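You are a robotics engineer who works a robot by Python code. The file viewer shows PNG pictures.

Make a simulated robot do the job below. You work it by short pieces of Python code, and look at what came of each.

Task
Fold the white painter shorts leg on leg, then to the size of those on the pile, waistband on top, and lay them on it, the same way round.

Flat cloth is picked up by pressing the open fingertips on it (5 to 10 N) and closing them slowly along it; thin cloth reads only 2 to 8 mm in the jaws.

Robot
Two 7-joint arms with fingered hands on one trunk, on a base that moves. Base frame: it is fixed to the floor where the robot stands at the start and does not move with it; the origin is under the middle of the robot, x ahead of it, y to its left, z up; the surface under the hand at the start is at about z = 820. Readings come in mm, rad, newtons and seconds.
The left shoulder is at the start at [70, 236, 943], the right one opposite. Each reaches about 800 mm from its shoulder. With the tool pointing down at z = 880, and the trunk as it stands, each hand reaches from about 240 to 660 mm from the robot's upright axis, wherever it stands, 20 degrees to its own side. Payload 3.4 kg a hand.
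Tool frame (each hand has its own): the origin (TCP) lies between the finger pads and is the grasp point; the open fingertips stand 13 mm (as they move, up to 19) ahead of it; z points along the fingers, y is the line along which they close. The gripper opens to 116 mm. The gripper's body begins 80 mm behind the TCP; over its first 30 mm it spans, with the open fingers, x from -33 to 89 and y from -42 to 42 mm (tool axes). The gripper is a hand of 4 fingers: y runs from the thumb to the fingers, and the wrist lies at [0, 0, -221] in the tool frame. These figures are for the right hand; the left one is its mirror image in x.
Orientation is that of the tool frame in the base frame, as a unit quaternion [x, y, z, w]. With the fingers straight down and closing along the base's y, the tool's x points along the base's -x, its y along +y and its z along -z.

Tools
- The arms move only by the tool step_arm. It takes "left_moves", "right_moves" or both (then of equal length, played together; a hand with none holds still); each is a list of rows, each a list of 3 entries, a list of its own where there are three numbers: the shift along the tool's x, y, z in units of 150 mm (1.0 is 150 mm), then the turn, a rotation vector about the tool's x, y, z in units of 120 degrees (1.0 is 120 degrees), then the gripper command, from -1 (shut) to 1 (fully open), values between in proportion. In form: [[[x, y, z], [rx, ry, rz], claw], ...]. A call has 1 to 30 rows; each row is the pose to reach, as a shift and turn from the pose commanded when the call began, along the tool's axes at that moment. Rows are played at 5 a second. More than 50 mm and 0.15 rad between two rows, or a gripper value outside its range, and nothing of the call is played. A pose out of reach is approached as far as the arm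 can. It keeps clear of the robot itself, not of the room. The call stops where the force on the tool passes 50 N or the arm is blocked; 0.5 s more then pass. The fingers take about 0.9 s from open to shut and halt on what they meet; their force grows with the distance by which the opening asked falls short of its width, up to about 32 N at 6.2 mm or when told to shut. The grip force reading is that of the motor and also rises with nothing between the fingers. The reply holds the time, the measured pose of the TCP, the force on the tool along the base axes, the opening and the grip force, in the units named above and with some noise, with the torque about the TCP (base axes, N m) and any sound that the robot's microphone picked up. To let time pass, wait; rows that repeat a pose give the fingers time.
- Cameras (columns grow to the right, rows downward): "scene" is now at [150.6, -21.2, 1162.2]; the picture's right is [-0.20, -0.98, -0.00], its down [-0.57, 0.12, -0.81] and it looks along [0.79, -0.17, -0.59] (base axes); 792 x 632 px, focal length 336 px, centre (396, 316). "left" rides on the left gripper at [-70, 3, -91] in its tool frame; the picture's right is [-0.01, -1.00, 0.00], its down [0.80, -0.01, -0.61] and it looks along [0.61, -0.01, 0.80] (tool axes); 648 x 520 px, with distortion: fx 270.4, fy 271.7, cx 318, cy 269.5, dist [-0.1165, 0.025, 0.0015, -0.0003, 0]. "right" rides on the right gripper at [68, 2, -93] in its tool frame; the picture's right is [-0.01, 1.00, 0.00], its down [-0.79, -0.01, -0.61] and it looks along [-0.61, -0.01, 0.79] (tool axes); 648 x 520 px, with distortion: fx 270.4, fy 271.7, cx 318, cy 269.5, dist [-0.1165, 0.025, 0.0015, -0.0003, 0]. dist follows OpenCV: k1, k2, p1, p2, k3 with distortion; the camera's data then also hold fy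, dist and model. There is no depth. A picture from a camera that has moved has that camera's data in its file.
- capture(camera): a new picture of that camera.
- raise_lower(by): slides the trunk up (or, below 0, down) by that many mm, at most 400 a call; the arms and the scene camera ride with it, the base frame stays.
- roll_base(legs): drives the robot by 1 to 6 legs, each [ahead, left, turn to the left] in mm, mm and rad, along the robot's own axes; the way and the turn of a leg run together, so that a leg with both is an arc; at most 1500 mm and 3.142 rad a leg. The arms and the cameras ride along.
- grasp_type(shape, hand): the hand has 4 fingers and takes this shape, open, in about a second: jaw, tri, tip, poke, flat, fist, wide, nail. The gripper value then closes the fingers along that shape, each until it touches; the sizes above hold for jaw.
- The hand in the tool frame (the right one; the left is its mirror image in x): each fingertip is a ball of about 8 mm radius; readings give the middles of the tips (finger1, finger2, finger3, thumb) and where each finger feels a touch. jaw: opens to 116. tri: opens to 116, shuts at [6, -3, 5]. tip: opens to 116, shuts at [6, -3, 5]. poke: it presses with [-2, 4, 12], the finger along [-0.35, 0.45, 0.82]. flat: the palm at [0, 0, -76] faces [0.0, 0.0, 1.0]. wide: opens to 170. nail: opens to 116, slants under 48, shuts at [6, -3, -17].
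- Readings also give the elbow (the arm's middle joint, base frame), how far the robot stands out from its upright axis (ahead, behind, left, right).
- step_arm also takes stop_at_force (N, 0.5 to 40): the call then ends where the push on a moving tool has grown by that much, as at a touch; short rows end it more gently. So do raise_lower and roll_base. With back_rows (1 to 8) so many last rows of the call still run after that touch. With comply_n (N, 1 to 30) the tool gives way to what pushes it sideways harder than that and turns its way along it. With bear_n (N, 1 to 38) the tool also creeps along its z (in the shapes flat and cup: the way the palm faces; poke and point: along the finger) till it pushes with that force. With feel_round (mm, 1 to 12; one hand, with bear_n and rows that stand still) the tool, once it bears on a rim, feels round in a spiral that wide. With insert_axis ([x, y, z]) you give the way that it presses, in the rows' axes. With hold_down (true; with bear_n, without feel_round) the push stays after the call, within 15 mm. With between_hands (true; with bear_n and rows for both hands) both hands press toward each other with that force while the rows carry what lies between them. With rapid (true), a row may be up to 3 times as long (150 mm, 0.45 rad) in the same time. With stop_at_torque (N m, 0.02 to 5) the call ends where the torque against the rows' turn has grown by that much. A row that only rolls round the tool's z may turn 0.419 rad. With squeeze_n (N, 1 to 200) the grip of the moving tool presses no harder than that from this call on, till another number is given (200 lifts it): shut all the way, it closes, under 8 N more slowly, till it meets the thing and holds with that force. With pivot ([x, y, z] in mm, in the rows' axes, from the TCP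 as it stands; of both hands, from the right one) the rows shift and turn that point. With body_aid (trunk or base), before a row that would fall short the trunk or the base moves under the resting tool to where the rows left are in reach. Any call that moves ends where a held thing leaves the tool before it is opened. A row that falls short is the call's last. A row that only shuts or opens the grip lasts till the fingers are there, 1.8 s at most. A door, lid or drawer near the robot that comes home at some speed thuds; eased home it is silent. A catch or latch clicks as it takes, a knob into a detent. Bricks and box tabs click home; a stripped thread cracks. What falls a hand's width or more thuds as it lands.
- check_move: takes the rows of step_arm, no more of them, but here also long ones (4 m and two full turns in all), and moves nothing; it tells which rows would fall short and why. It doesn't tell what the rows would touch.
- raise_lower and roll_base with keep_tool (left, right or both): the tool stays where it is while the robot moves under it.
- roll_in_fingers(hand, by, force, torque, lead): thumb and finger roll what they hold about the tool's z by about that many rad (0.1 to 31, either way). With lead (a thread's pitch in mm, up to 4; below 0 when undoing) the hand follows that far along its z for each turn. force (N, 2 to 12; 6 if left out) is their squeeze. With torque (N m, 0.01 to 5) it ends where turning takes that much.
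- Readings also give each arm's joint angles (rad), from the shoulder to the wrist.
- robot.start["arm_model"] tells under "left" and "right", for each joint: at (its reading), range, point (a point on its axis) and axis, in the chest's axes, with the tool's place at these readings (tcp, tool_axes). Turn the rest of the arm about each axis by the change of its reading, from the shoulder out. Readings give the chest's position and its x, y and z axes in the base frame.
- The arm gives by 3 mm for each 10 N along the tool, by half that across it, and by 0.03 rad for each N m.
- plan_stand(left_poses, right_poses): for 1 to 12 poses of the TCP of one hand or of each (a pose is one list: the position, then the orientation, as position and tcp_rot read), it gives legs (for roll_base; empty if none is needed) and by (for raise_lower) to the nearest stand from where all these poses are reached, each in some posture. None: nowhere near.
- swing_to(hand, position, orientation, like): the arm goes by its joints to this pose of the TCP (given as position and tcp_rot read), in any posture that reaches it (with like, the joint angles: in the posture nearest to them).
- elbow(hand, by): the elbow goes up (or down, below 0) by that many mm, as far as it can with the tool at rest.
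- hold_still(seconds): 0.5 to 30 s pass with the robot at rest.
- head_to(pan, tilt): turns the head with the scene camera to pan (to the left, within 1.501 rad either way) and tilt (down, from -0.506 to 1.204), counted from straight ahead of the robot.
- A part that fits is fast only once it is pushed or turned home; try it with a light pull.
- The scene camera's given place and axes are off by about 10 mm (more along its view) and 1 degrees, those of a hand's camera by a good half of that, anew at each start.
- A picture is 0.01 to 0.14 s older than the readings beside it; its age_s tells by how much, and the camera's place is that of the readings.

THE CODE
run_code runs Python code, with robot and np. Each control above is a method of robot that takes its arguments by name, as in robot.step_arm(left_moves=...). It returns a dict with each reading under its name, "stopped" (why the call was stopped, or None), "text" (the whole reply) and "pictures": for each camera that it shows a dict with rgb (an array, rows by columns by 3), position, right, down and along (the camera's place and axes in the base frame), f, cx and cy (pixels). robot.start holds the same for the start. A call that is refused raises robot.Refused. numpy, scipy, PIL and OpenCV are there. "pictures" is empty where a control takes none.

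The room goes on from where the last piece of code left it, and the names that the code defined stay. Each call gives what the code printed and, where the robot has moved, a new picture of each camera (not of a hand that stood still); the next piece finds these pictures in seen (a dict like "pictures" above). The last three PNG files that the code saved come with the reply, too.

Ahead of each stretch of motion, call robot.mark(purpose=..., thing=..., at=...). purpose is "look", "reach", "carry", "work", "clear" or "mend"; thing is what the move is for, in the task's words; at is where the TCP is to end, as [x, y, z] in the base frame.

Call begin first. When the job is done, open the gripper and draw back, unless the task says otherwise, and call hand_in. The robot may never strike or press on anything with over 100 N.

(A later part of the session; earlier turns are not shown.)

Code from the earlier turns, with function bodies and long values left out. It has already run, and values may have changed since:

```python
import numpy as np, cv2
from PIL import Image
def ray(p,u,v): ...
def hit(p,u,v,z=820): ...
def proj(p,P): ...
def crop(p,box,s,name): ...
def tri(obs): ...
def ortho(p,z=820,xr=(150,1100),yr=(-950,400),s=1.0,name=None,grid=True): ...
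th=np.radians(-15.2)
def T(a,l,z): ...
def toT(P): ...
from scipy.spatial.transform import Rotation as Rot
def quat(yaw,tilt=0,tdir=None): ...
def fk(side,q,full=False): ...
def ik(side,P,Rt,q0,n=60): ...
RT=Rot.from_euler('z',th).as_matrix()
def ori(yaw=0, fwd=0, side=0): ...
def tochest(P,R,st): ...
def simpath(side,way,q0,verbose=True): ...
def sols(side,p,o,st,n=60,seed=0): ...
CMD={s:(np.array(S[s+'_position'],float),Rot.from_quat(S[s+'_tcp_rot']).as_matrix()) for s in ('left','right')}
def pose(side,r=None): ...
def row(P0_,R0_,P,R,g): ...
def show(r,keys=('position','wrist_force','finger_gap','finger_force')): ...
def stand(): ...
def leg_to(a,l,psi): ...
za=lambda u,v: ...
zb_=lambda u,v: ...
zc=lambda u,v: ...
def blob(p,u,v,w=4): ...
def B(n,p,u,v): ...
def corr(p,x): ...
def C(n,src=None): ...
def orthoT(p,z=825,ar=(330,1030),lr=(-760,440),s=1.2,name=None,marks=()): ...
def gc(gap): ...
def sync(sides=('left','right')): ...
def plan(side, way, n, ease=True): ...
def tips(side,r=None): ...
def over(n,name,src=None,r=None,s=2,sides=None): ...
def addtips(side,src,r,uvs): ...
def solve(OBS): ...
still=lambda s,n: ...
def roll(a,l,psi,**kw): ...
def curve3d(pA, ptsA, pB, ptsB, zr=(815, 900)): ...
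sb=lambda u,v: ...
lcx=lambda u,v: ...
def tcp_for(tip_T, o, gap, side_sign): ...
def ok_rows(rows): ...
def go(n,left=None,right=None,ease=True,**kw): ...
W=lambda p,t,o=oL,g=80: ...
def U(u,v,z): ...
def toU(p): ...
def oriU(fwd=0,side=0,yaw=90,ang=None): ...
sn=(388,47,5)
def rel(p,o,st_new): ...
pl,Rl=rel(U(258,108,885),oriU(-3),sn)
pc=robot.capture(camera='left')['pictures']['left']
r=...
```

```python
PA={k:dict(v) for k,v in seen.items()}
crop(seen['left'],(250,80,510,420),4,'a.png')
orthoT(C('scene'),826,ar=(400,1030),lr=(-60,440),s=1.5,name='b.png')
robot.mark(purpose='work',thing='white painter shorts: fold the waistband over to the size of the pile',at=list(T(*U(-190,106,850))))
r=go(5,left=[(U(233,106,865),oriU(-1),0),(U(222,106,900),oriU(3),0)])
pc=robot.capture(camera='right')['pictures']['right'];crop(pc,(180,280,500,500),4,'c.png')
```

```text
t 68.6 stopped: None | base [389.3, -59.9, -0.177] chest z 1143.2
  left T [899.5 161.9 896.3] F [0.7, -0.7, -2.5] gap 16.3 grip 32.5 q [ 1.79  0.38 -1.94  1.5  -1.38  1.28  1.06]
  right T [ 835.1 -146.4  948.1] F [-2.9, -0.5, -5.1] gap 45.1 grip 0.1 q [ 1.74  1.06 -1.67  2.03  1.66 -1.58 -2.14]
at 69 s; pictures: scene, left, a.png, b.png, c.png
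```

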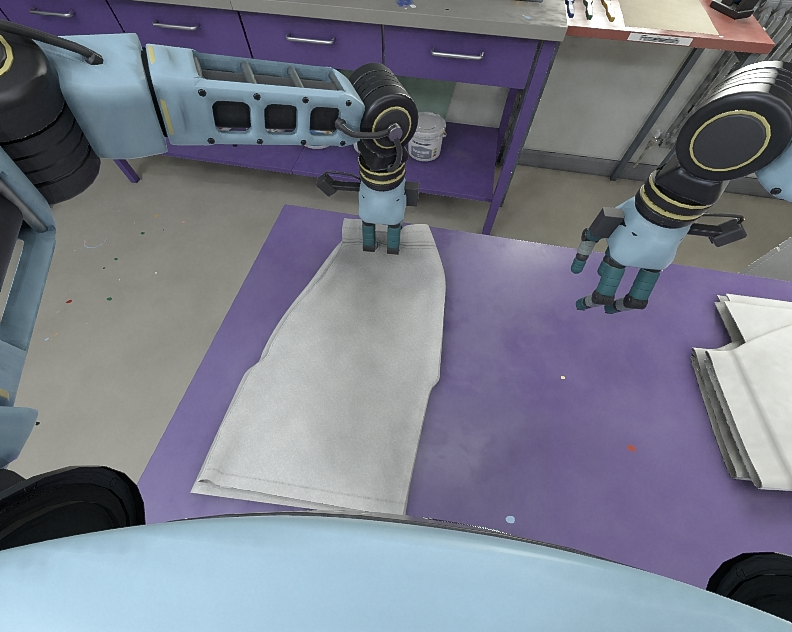

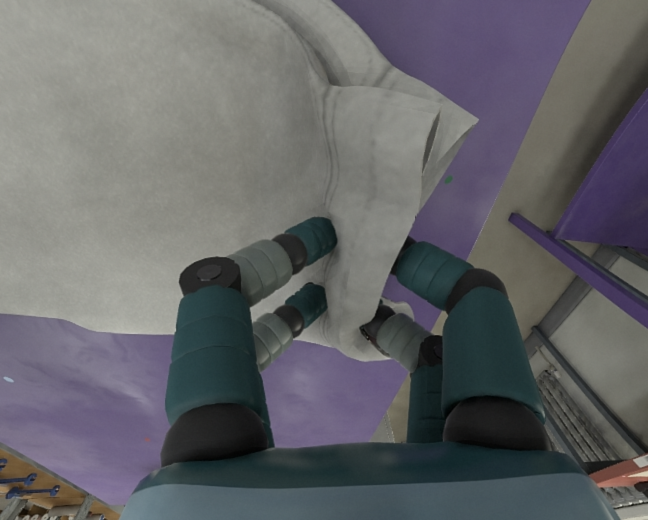

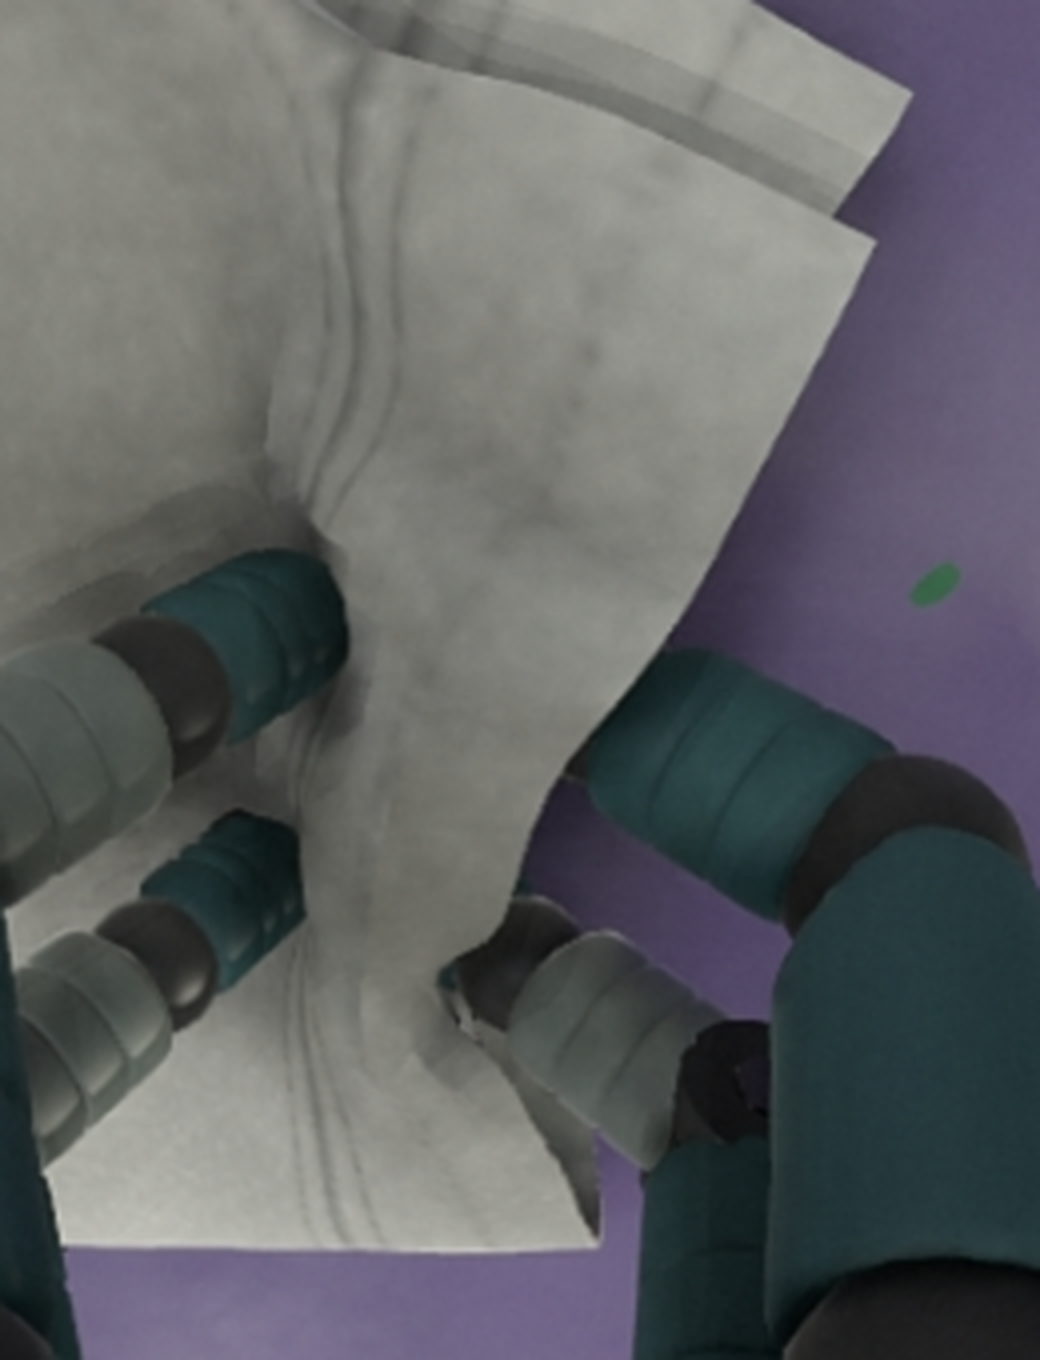

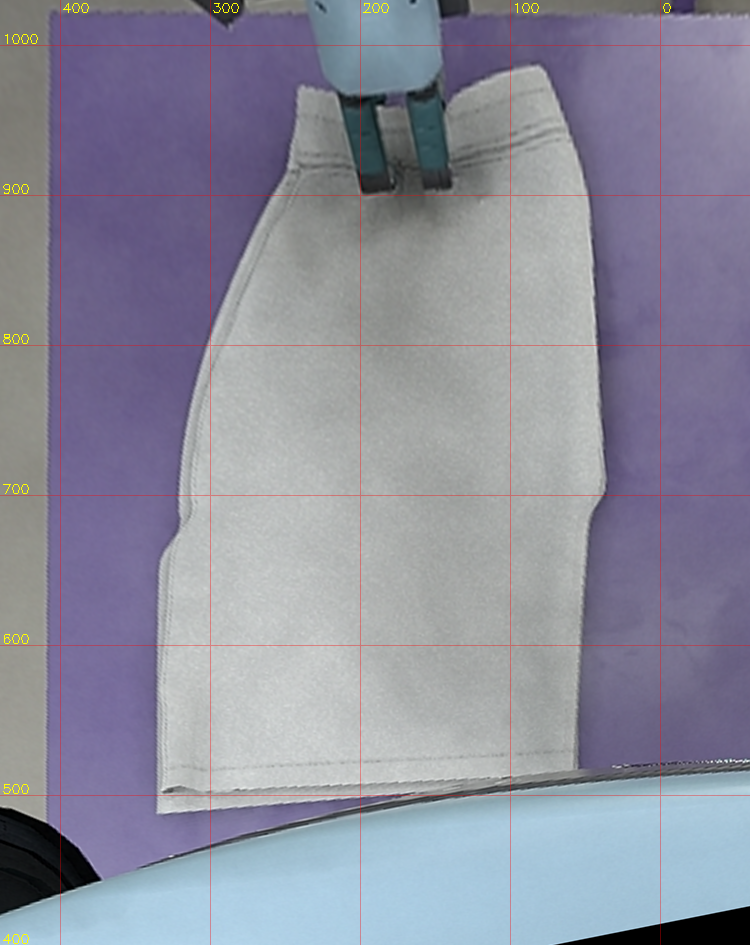

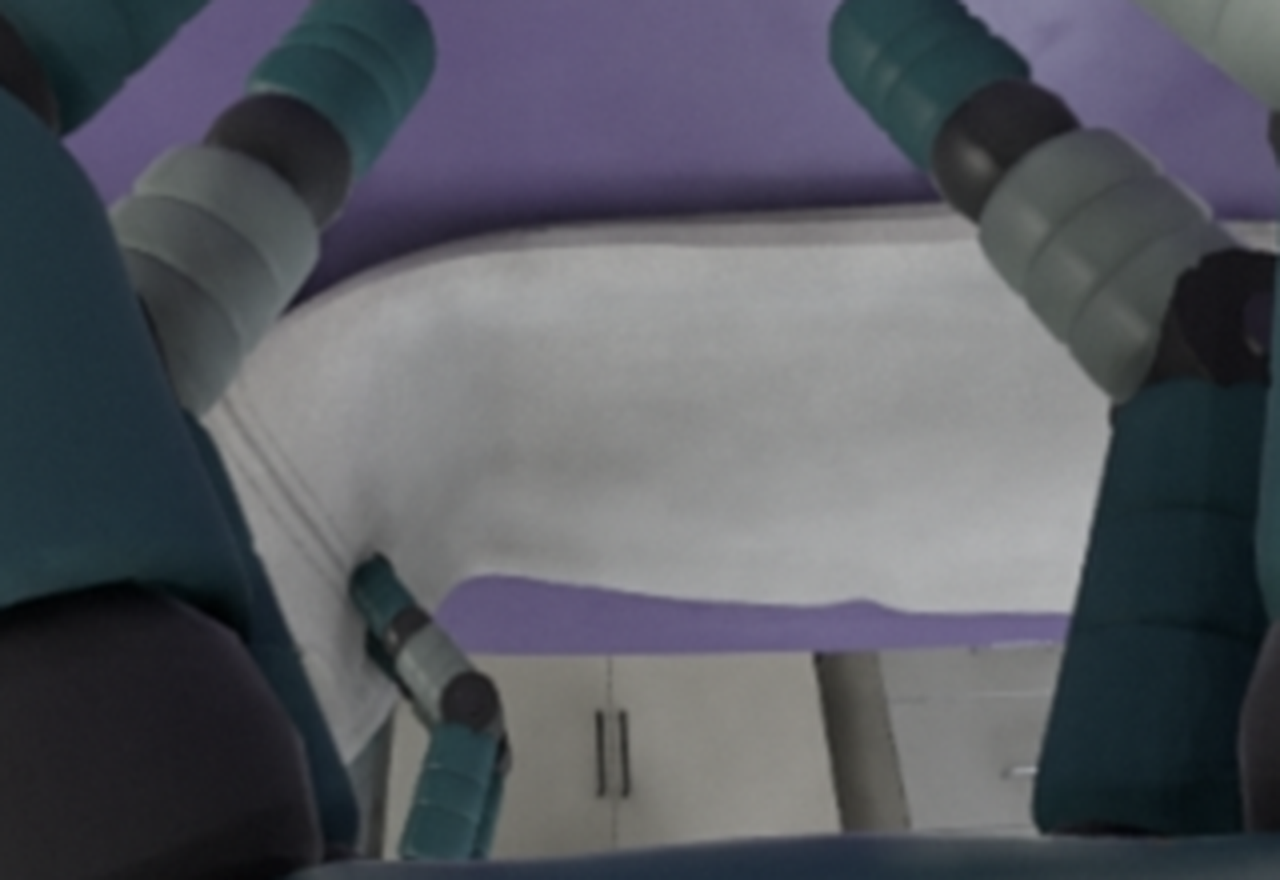

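```python
r=go(7,left=[(U(190,106,950),oriU(9),0),(U(141,106,995),oriU(16),0)])
if r:
    r=show(robot.roll_base(legs=[[-230,0,0]]));sync();print(stand(),toU(toT(r['left_position'])))
```

```text
t 70.5 stopped: None | base [389.3, -59.9, -0.177] chest z 1143.2
  left T [818.8 154.8 991.4] F [0.8, -0.5, -3.1] gap 16.2 grip 31.5 q [ 2.09  0.56 -1.88  2.05 -1.47  1.32  1.44]
  right T [ 835.3 -146.2  948. ] F [-3.1, -0.6, -5.3] gap 45.1 grip 0.1 q [ 1.74  1.06 -1.67  2.03  1.66 -1.58 -2.14]
t 72.9 stopped: None | base [164.2, -18.2, -0.178] chest z 1143.2
  left T [590.5 136.2 991.1] F [0.8, 0.2, -2.7] gap 16.0 grip 32.0 q [ 2.09  0.56 -1.88  2.05 -1.46  1.32  1.44]
  right T [ 607.5 -165.   947.7] F [-3.3, -0.5, -5.2] gap 45.1 grip 0.0 q [ 1.74  1.06 -1.67  2.03  1.66 -1.58 -2.14]
(np.float64(163.2), np.float64(25.5), np.float64(5.001351246671346), 1143.2) [-88.5 107.3 991.1]
at 73 s; pictures: scene, right, left
```

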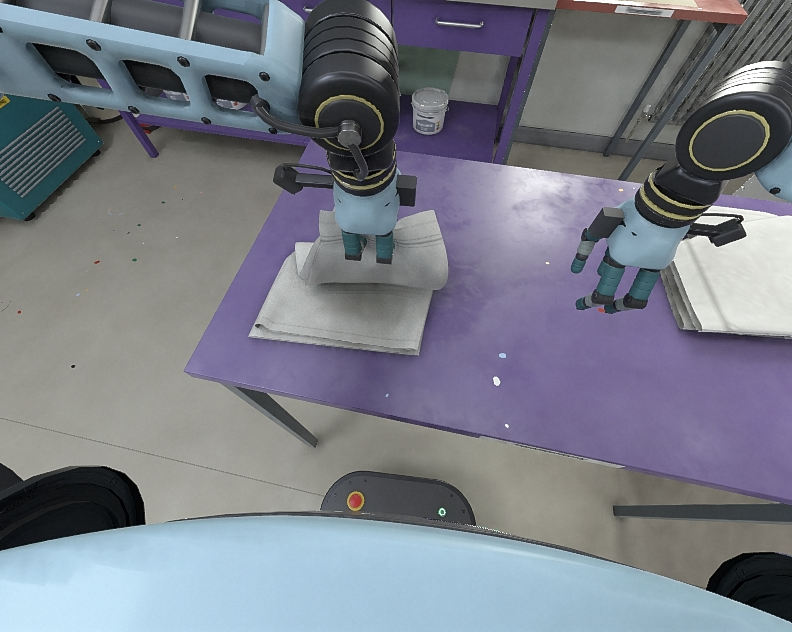

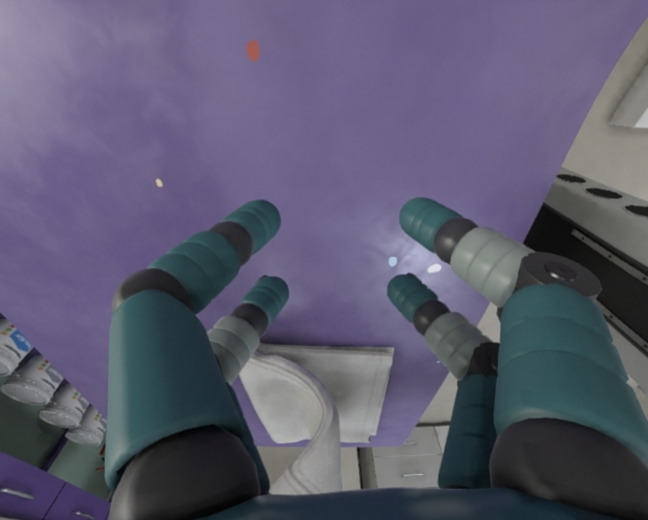

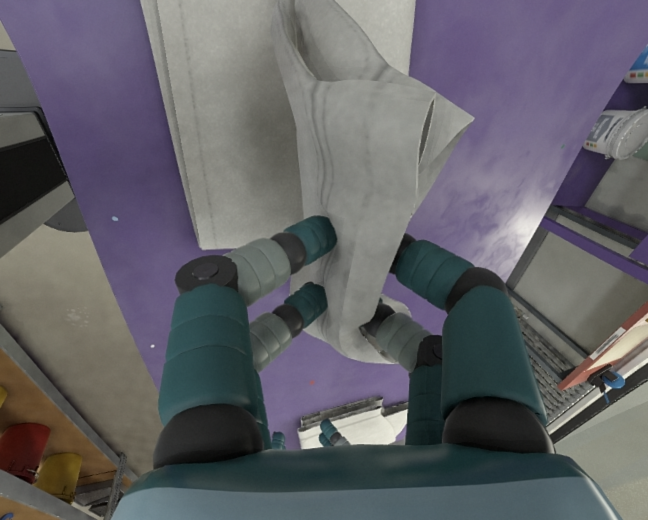

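```python
PB={k:dict(v) for k,v in seen.items()}
crop(seen['scene'],(230,190,470,370),6,'a.png')
crop(seen['right'],(210,320,420,500),6,'b.png')
for uv in [(249,336),(418,355),(296,244)]:print(toU(toT(hit(C('scene'),*uv,824))))
print(toU(toT(hit(C('left'),200,249,824))),toU(toT(hit(C('right'),394,347,824))),toU(toT(hit(C('right'),252,347,826))))
print(toU(toT(hit(C('left'),410,70,828))),toU(toT(hit(C('left'),415,5,828))))
```

```text
[-173.3  314.1  824. ]
[-175.2   33.9  824. ]
[ 30.8 288.7 824. ]
[-174.8   32.5  824. ] [-175.4   30.9  824. ] [  4.8  15.5 826. ]
[ 35. 192. 828.] [ 30.7 238.8 828. ]
at 73 s; pictures: a.png, b.png
```

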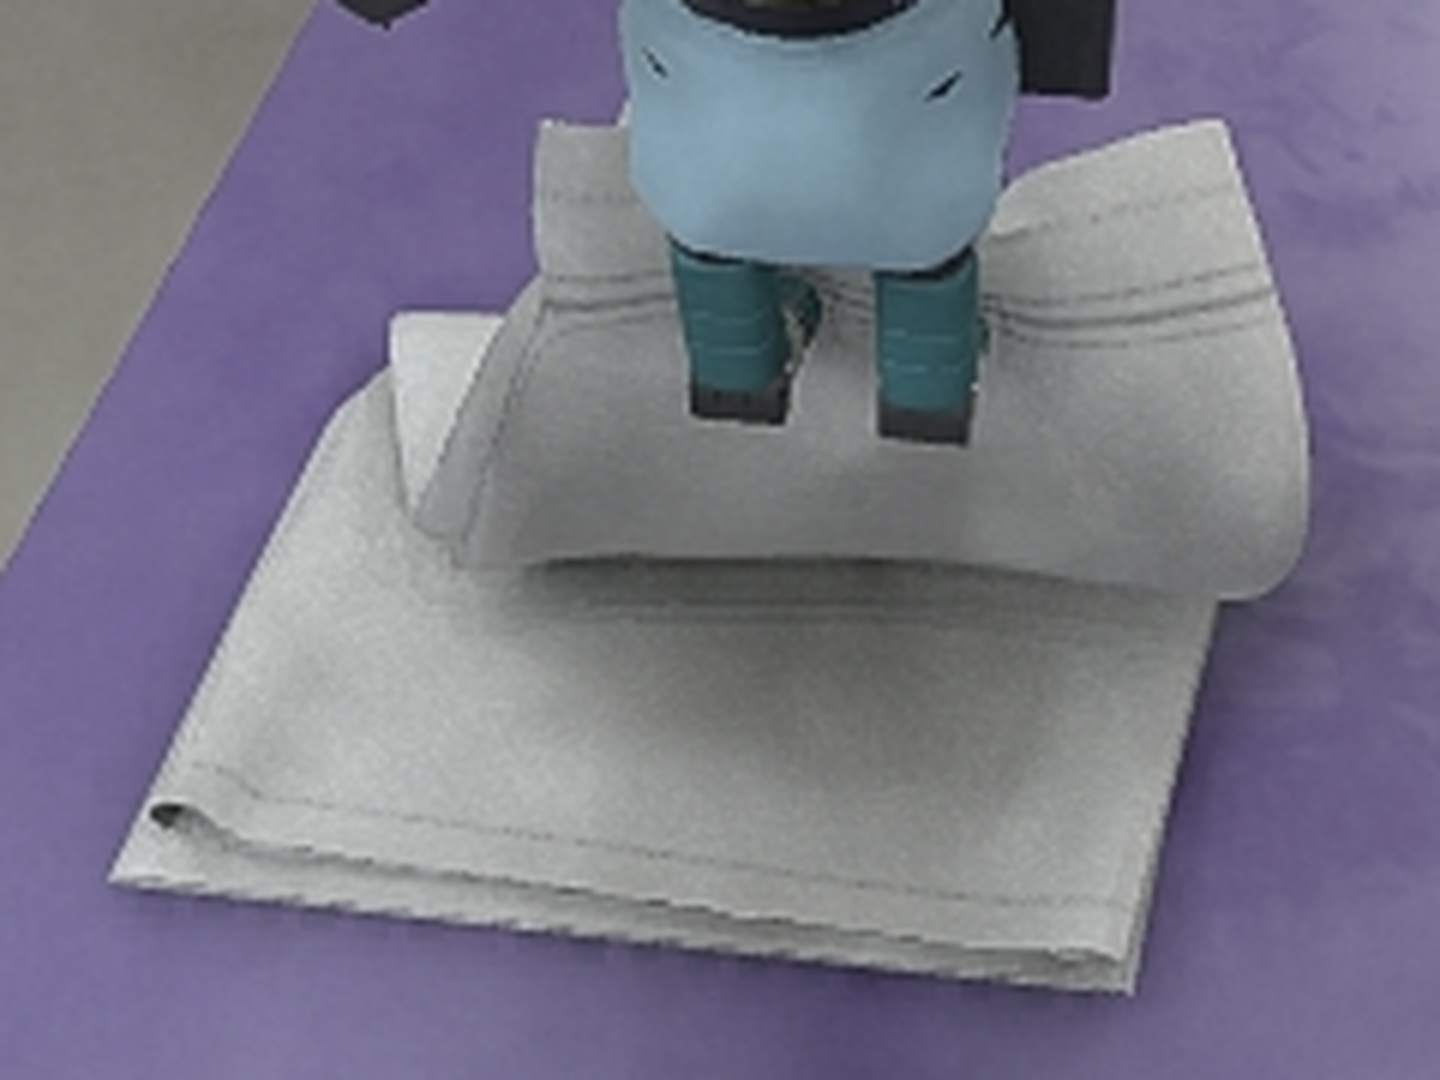

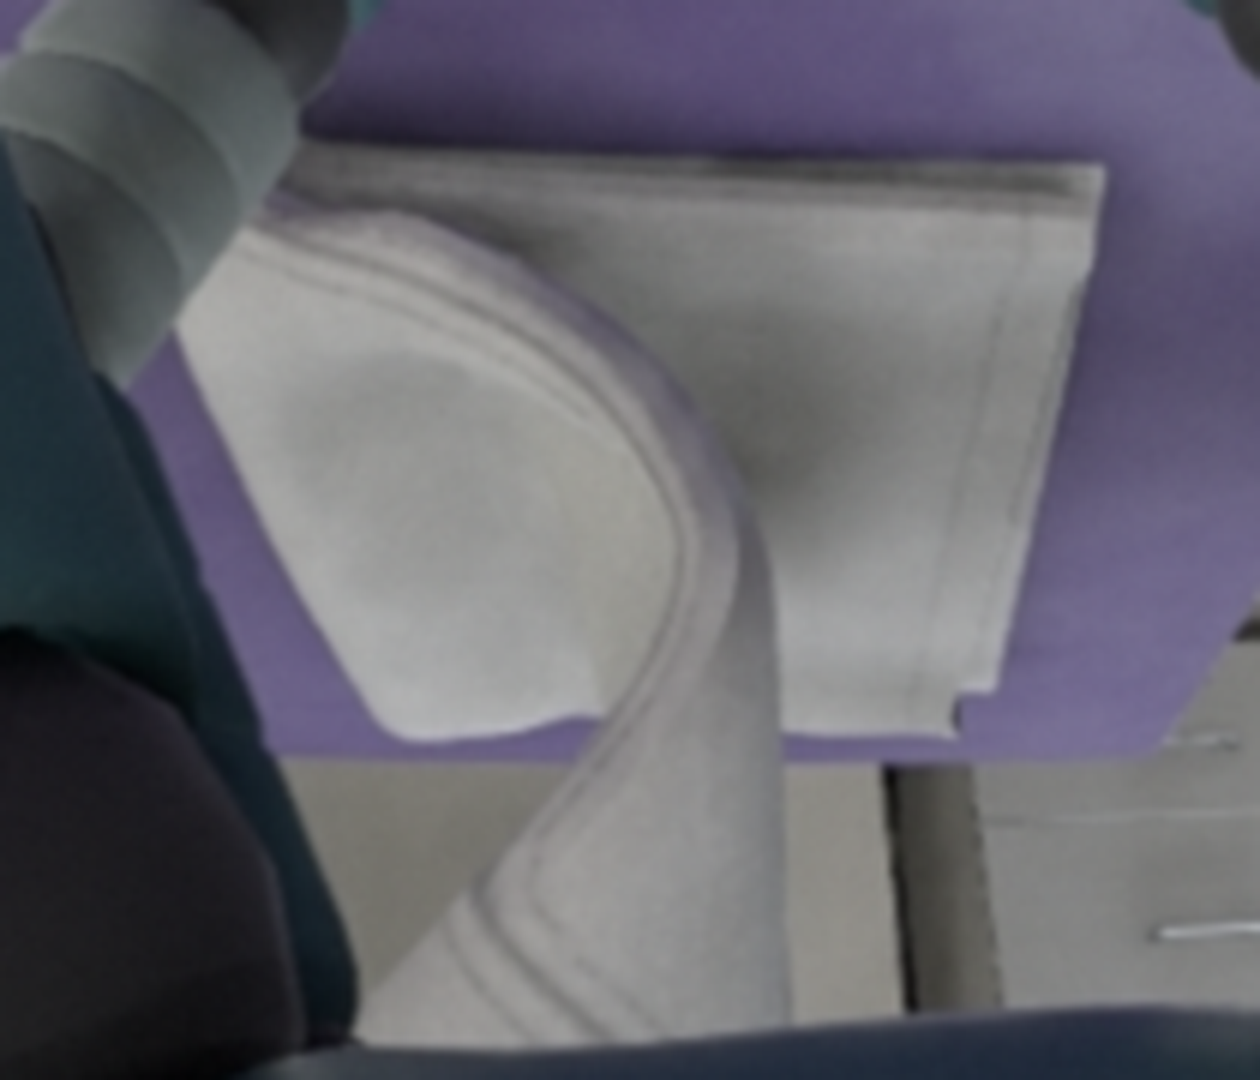

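```python
r=go(11,left=[(U(-135,106,955),oriU(24),0,.35),(U(-168,106,905),oriU(31),0,.7),(U(-184,106,868),oriU(35),0,1)],
 right=[(U(-20,-110,948),oriU(0),46,.4),(U(8,10,930),oriU(-2),50,.78),(U(10,55,900),oriU(-4),52,1)])
```

```text
t 76.7 stopped: None | base [164.2, -18.1, -0.178] chest z 1142.7
  left T [495.8 126.6 868.2] F [0.1, 0.8, -1.6] gap 16.2 grip 31.9 q [ 1.92  0.31 -2.19  2.51 -2.3   1.4   2.35]
  right T [693.2  92.9 900.5] F [-2.9, -0.2, -5.2] gap 50.7 grip 0.0 q [ 1.57  0.   -1.64  0.95  1.66 -1.55 -2.2 ]
at 77 s; pictures: scene, right, left
```

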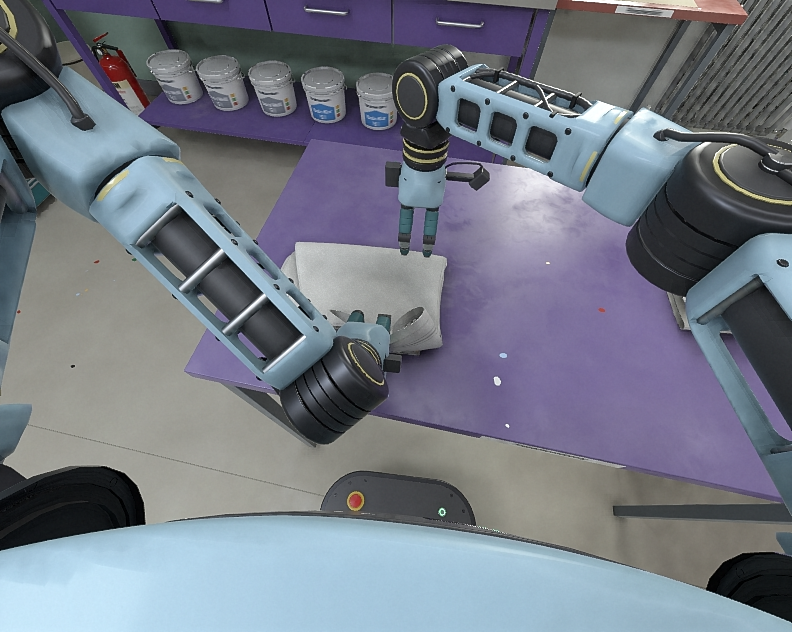

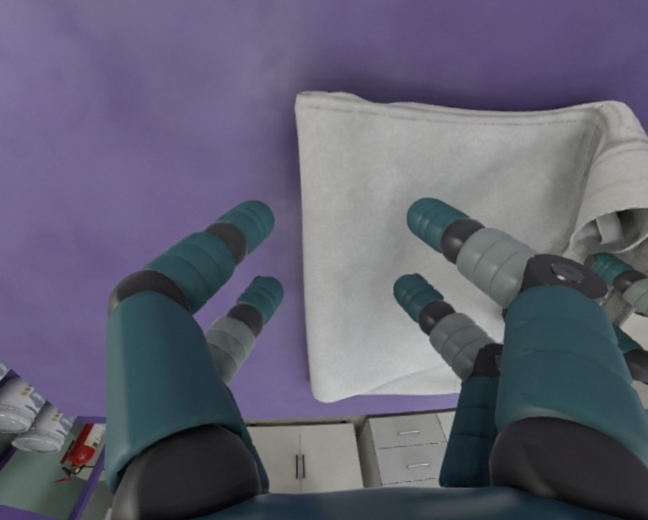

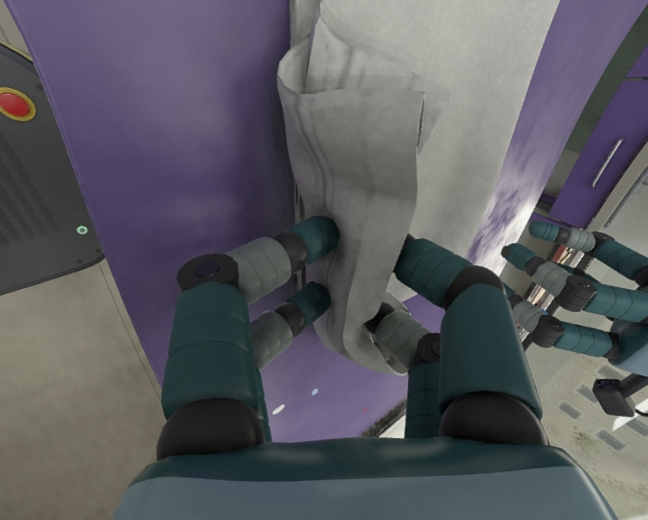

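```python
PC={k:dict(v) for k,v in seen.items()}
print('corner in',toU(toT(tri([(C('scene'),446,257),(C('right'),297,96)])[0])),'corner out',toU(toT(tri([(C('scene'),296,243),(C('right'),316,399)])[0])))
for uv in [(295,110),(300,180),(304,260),(308,340),(311,390)]:print(toU(toT(hit(C('right'),*uv,832))))
for uv in [(450,107),(550,110),(620,102)]:print(toU(toT(hit(C('right'),*uv,835))))
crop(seen['right'],(280,60,648,420),3,'a.png')
crop(seen['scene'],(270,225,470,385),6,'b.png')
print([toU(t) for t in tips('left')])
```

```text
corner in [ 23.   -1.  834.7] corner out [ 21.2 283.5 838.9]
[ 24.4   5.8 832. ]
[ 24.   43.1 832. ]
[ 24.7 100.  832. ]
[ 26. 188. 832.]
[ 26.8 277.  832. ]
[-57.6   4.4 835. ]
[-119.4    3.7  835. ]
[-162.5   -1.   835. ]
[array([-187.7,  124.8,  865.8]), array([-189.2,   86.7,  863.6]), array([-171.8,   87.2,  872. ]), array([-172.2,  125. ,  873.4])]
at 77 s; pictures: a.png, b.png
```

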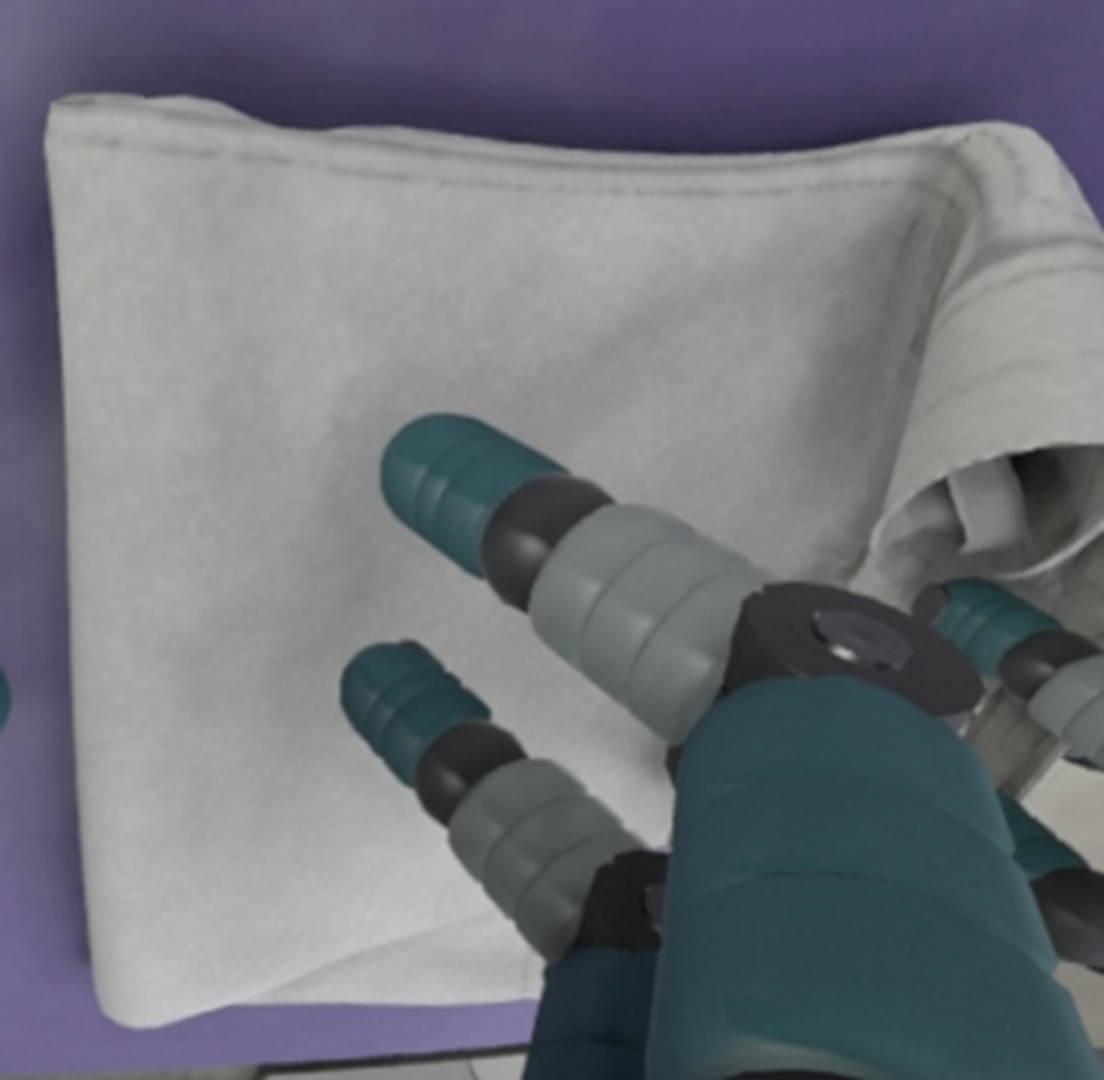

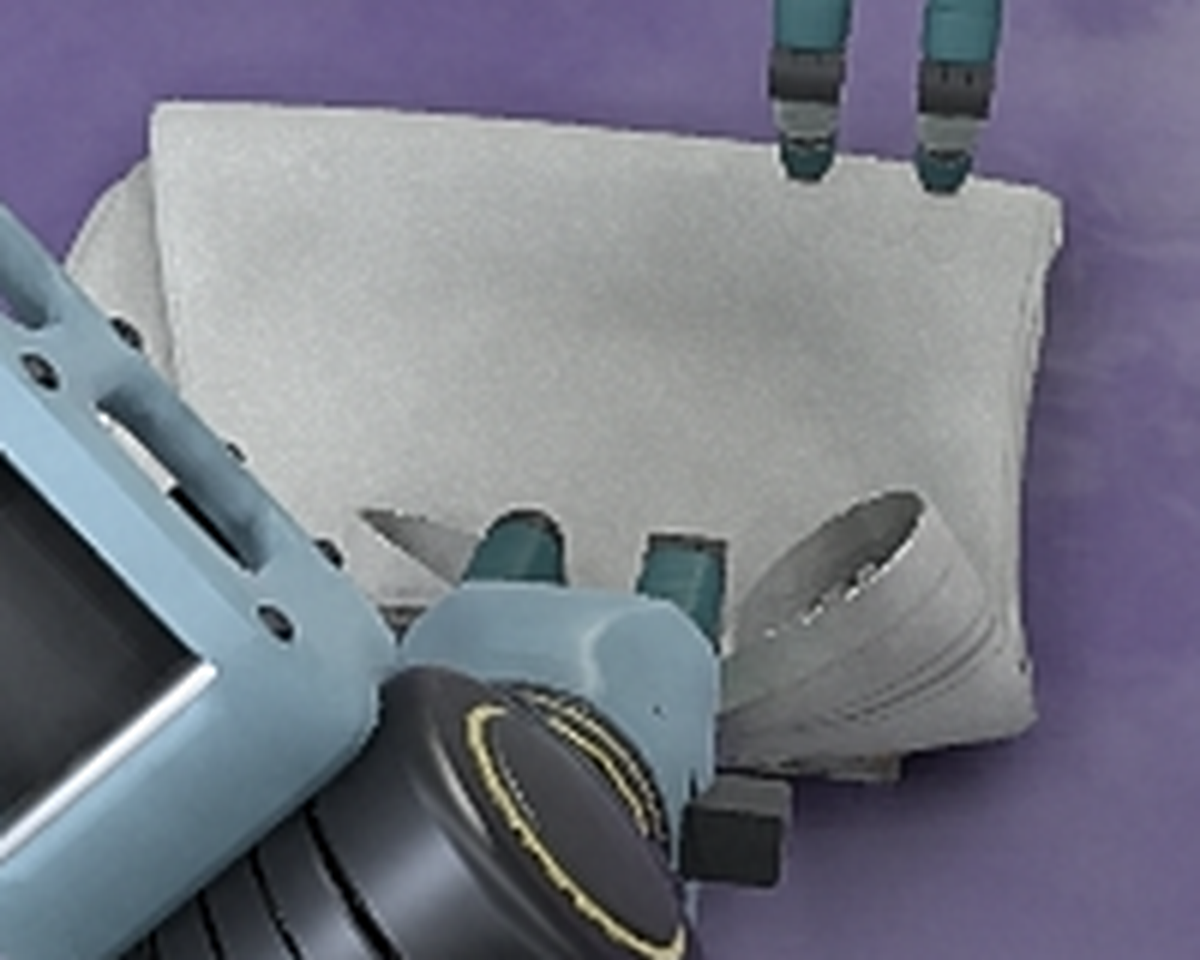

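```python
r=go(5,right=[(U(2,57,843),oriU(-6),52)])
r=show(robot.step_arm(right_moves=still('right',5),bear_n=2,hold_down=True));sync(('right',))
print([toU(t) for t in tips('right')],r.get('right_touch'))
robot.mark(purpose='clear',thing='waistband of the white painter shorts',at=list(T(*U(-290,106,890))))
def WL(u,z,tilt,g,t): 
    R=oriU(tilt);return (toT(T(*U(u,106,z))-R@np.array([0,-(g/2+8),5.])),R,g,t)
way=[WL(-182,858,26,30,.25),WL(-205,846,14,40,.5),WL(-250,843,2,44,.82),WL(-268,862,-2,46,1)]
print([toU(w[0]) for w in way])
go(12,left=way,ease=False,check=True)
```

```text
t 78.3 stopped: None | base [164.2, -18.1, -0.178] chest z 1142.7
  left T [495.7 126.8 868.1] F [0.8, 1.0, -1.6] gap 16.2 grip 32.2 q [ 1.92  0.31 -2.19  2.51 -2.3   1.4   2.35]
  right T [685.   93.8 843.9] F [-2.8, -0.7, -4.9] gap 50.7 grip 0.2 q [ 1.48 -0.03 -1.71  0.89  1.66 -1.47 -2.22]
t 80.0 stopped: None | base [164.2, -18.2, -0.178] chest z 1142.8
  left T [495.3 126.4 868.1] F [1.0, 1.1, -1.7] gap 16.2 grip 31.6 q [ 1.92  0.31 -2.2   2.51 -2.3   1.39  2.35]
  right T [684.2  93.7 836.7] F [-2.0, -1.4, 6.3] gap 50.9 grip 0.1 q [ 1.46 -0.04 -1.71  0.87  1.66 -1.46 -2.24]
[array([-33. ,  38.5, 836.2]), array([-33.3,  76.5, 836.1]), array([ 33.9,  76.3, 828.7]), array([ 33. ,  37.8, 829.8])] [None, None, [-18.8, -36.4, 12.8], [17.9, -35.0, 12.8]]
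[array([-204.8,  106. ,  852.4]), array([-233.3,  106. ,  844.1]), array([-280.1,  106. ,  846.9]), array([-298.8,  106. ,  868.1])]
every row is in reach
left fingertips at the last pose, as now bent (base frame): [[396.0, 32.0, 868.0], [388.0, -5.0, 867.0], [406.0, -8.0, 864.0], [414.0, 29.0, 866.0]]
at 80 s; pictures: scene, right
```

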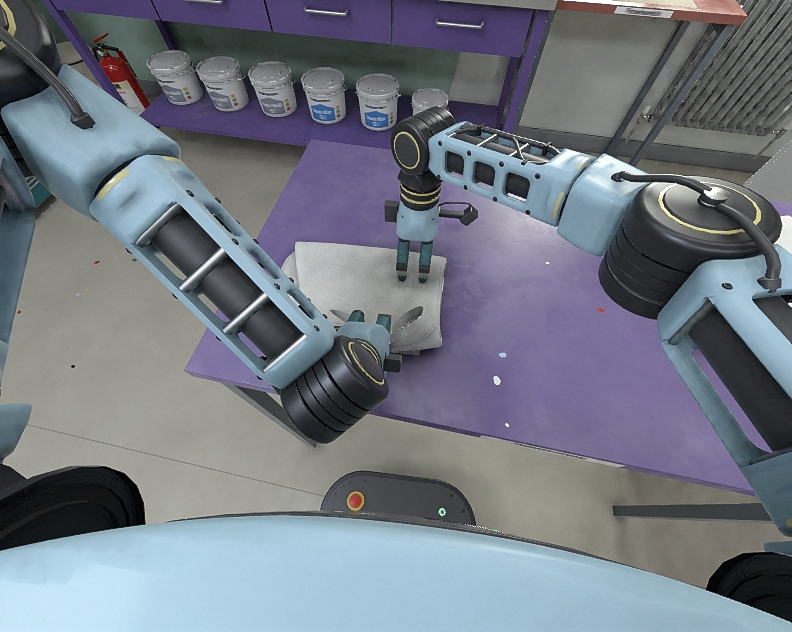

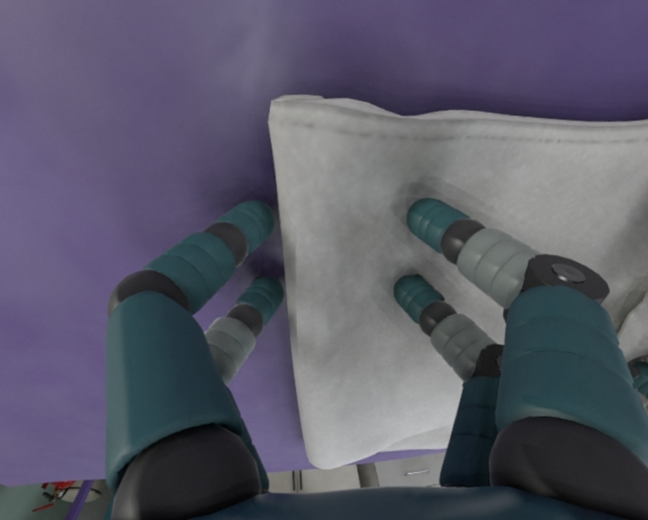

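```python
r=go(12,left=way,ease=False)
```

```text
t 83.1 stopped: None | base [164.2, -18.2, -0.178] chest z 1143.6
  left T [381.1 116.9 868.2] F [0.6, -1.4, -1.6] gap 45.3 grip 0.1 q [ 1.86  0.48 -2.    2.51 -1.62  1.18  1.98]
  right T [683.9  93.8 836.8] F [-1.8, -0.4, 2.6] gap 52.2 grip 0.1 q [ 1.46 -0.04 -1.7   0.87  1.66 -1.47 -2.24]
at 83 s; pictures: scene, left
```

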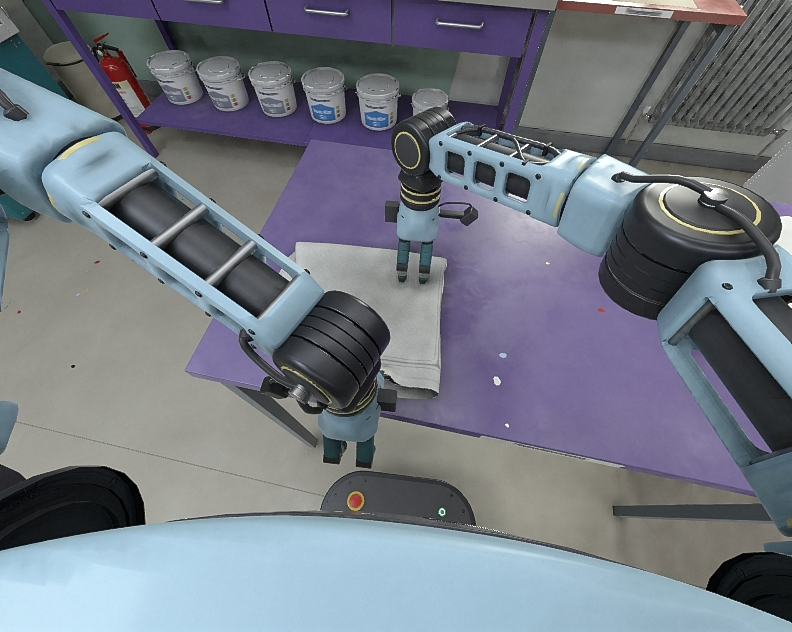

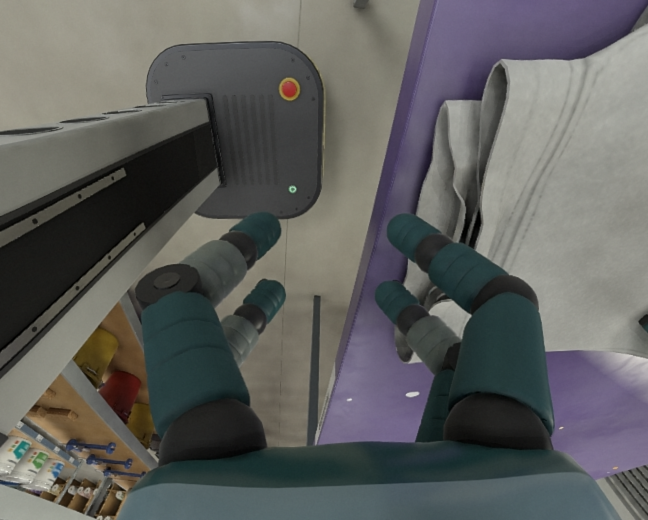

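```python
PD={k:dict(v) for k,v in seen.items()}
crop(seen['left'],(370,20,648,380),3,'a.png')
robot.mark(purpose='reach',thing='folded white painter shorts, outer end of the fold',at=list(T(*U(1,222,837))))
r=go(13,left=[(U(-280,125,925),oriU(-2),48,.22),(U(-130,195,945),oriU(-3),50,.62),(U(0,222,895),oriU(-5),52,1)])
```

```text
NOT PLAYED left hand would fall short: row 2, 3 (row 2: joint 4 at its end (1 is at the shoulder); short by 10.0 mm and 0.0 rad; another posture of the arm reaches the last pose; with body_aid the robot looks for a place from which the rows are in reach)
left fingertips at the last pose, as now bent (base frame): [[685.0, 98.0, 893.0], [678.0, 61.0, 893.0], [739.0, 50.0, 888.0], [746.0, 87.0, 887.0]]
at 83 s; pictures: scene, a.png
```

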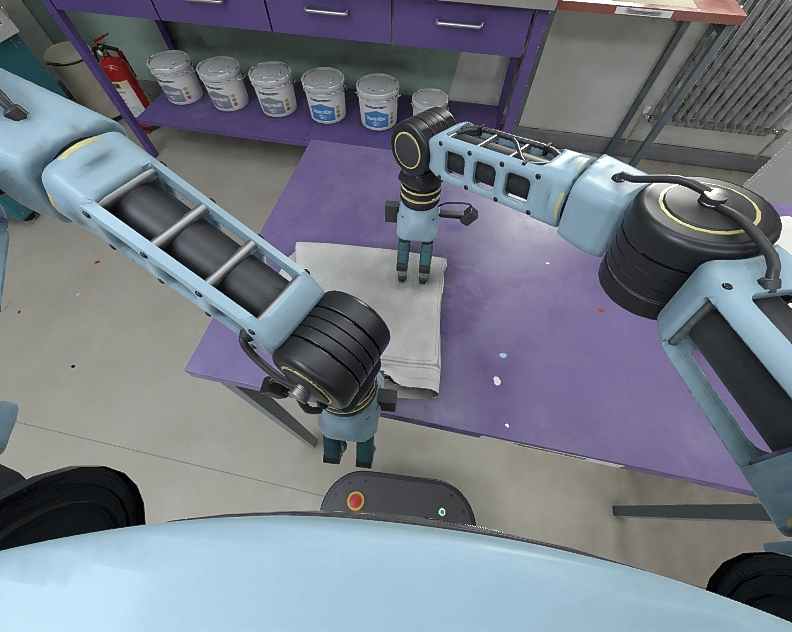

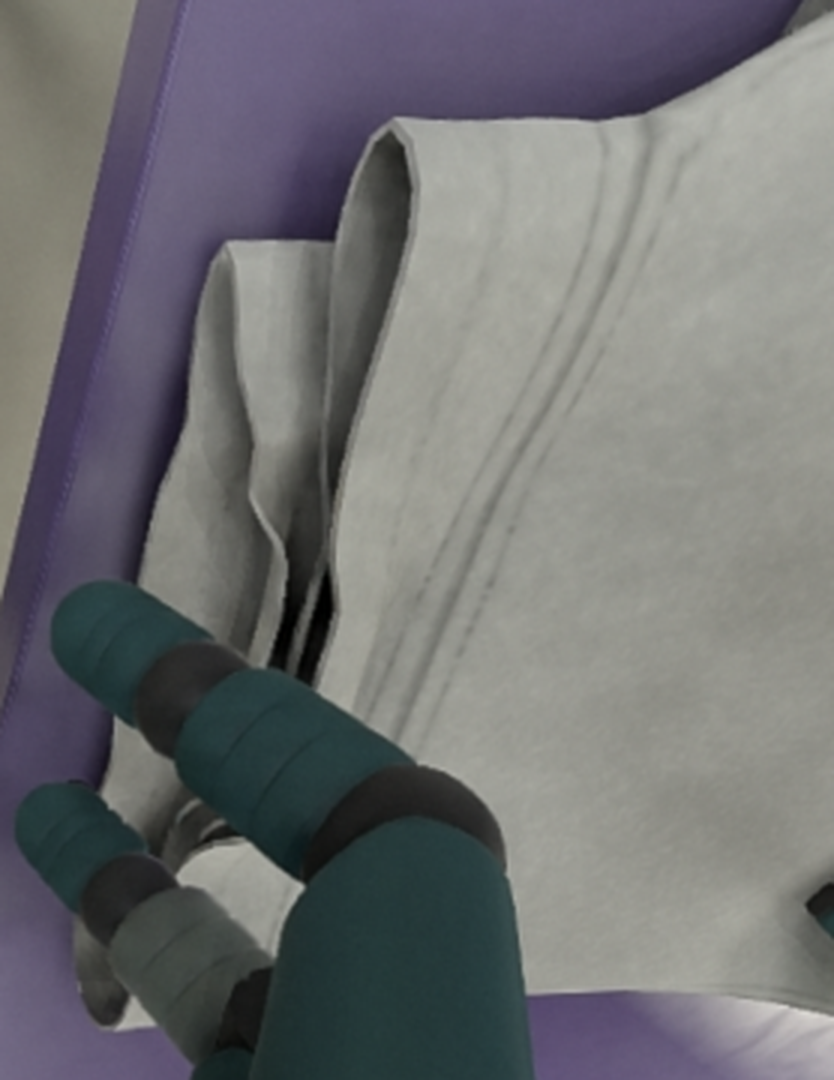

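```python
r=go(13,left=[(U(-282,106,915),oriU(-5),48,.2),(U(-200,130,940),oriU(-5),49,.43),(U(-100,190,935),oriU(-5),50,.7),(U(0,222,895),oriU(-5),52,1)])
```

```text
t 86.5 stopped: None | base [164.2, -18.1, -0.178] chest z 1144.1
  left T [668.2 258.9 895.2] F [1.0, -1.4, -1.4] gap 51.5 grip 0.0 q [ 1.76  0.62 -1.93  1.43 -1.32  1.41  0.76]
  right T [683.9  94.1 837.1] F [-2.4, -1.0, 1.7] gap 51.8 grip 0.0 q [ 1.46 -0.03 -1.7   0.87  1.66 -1.46 -2.24]
at 86 s; pictures: scene, left
```

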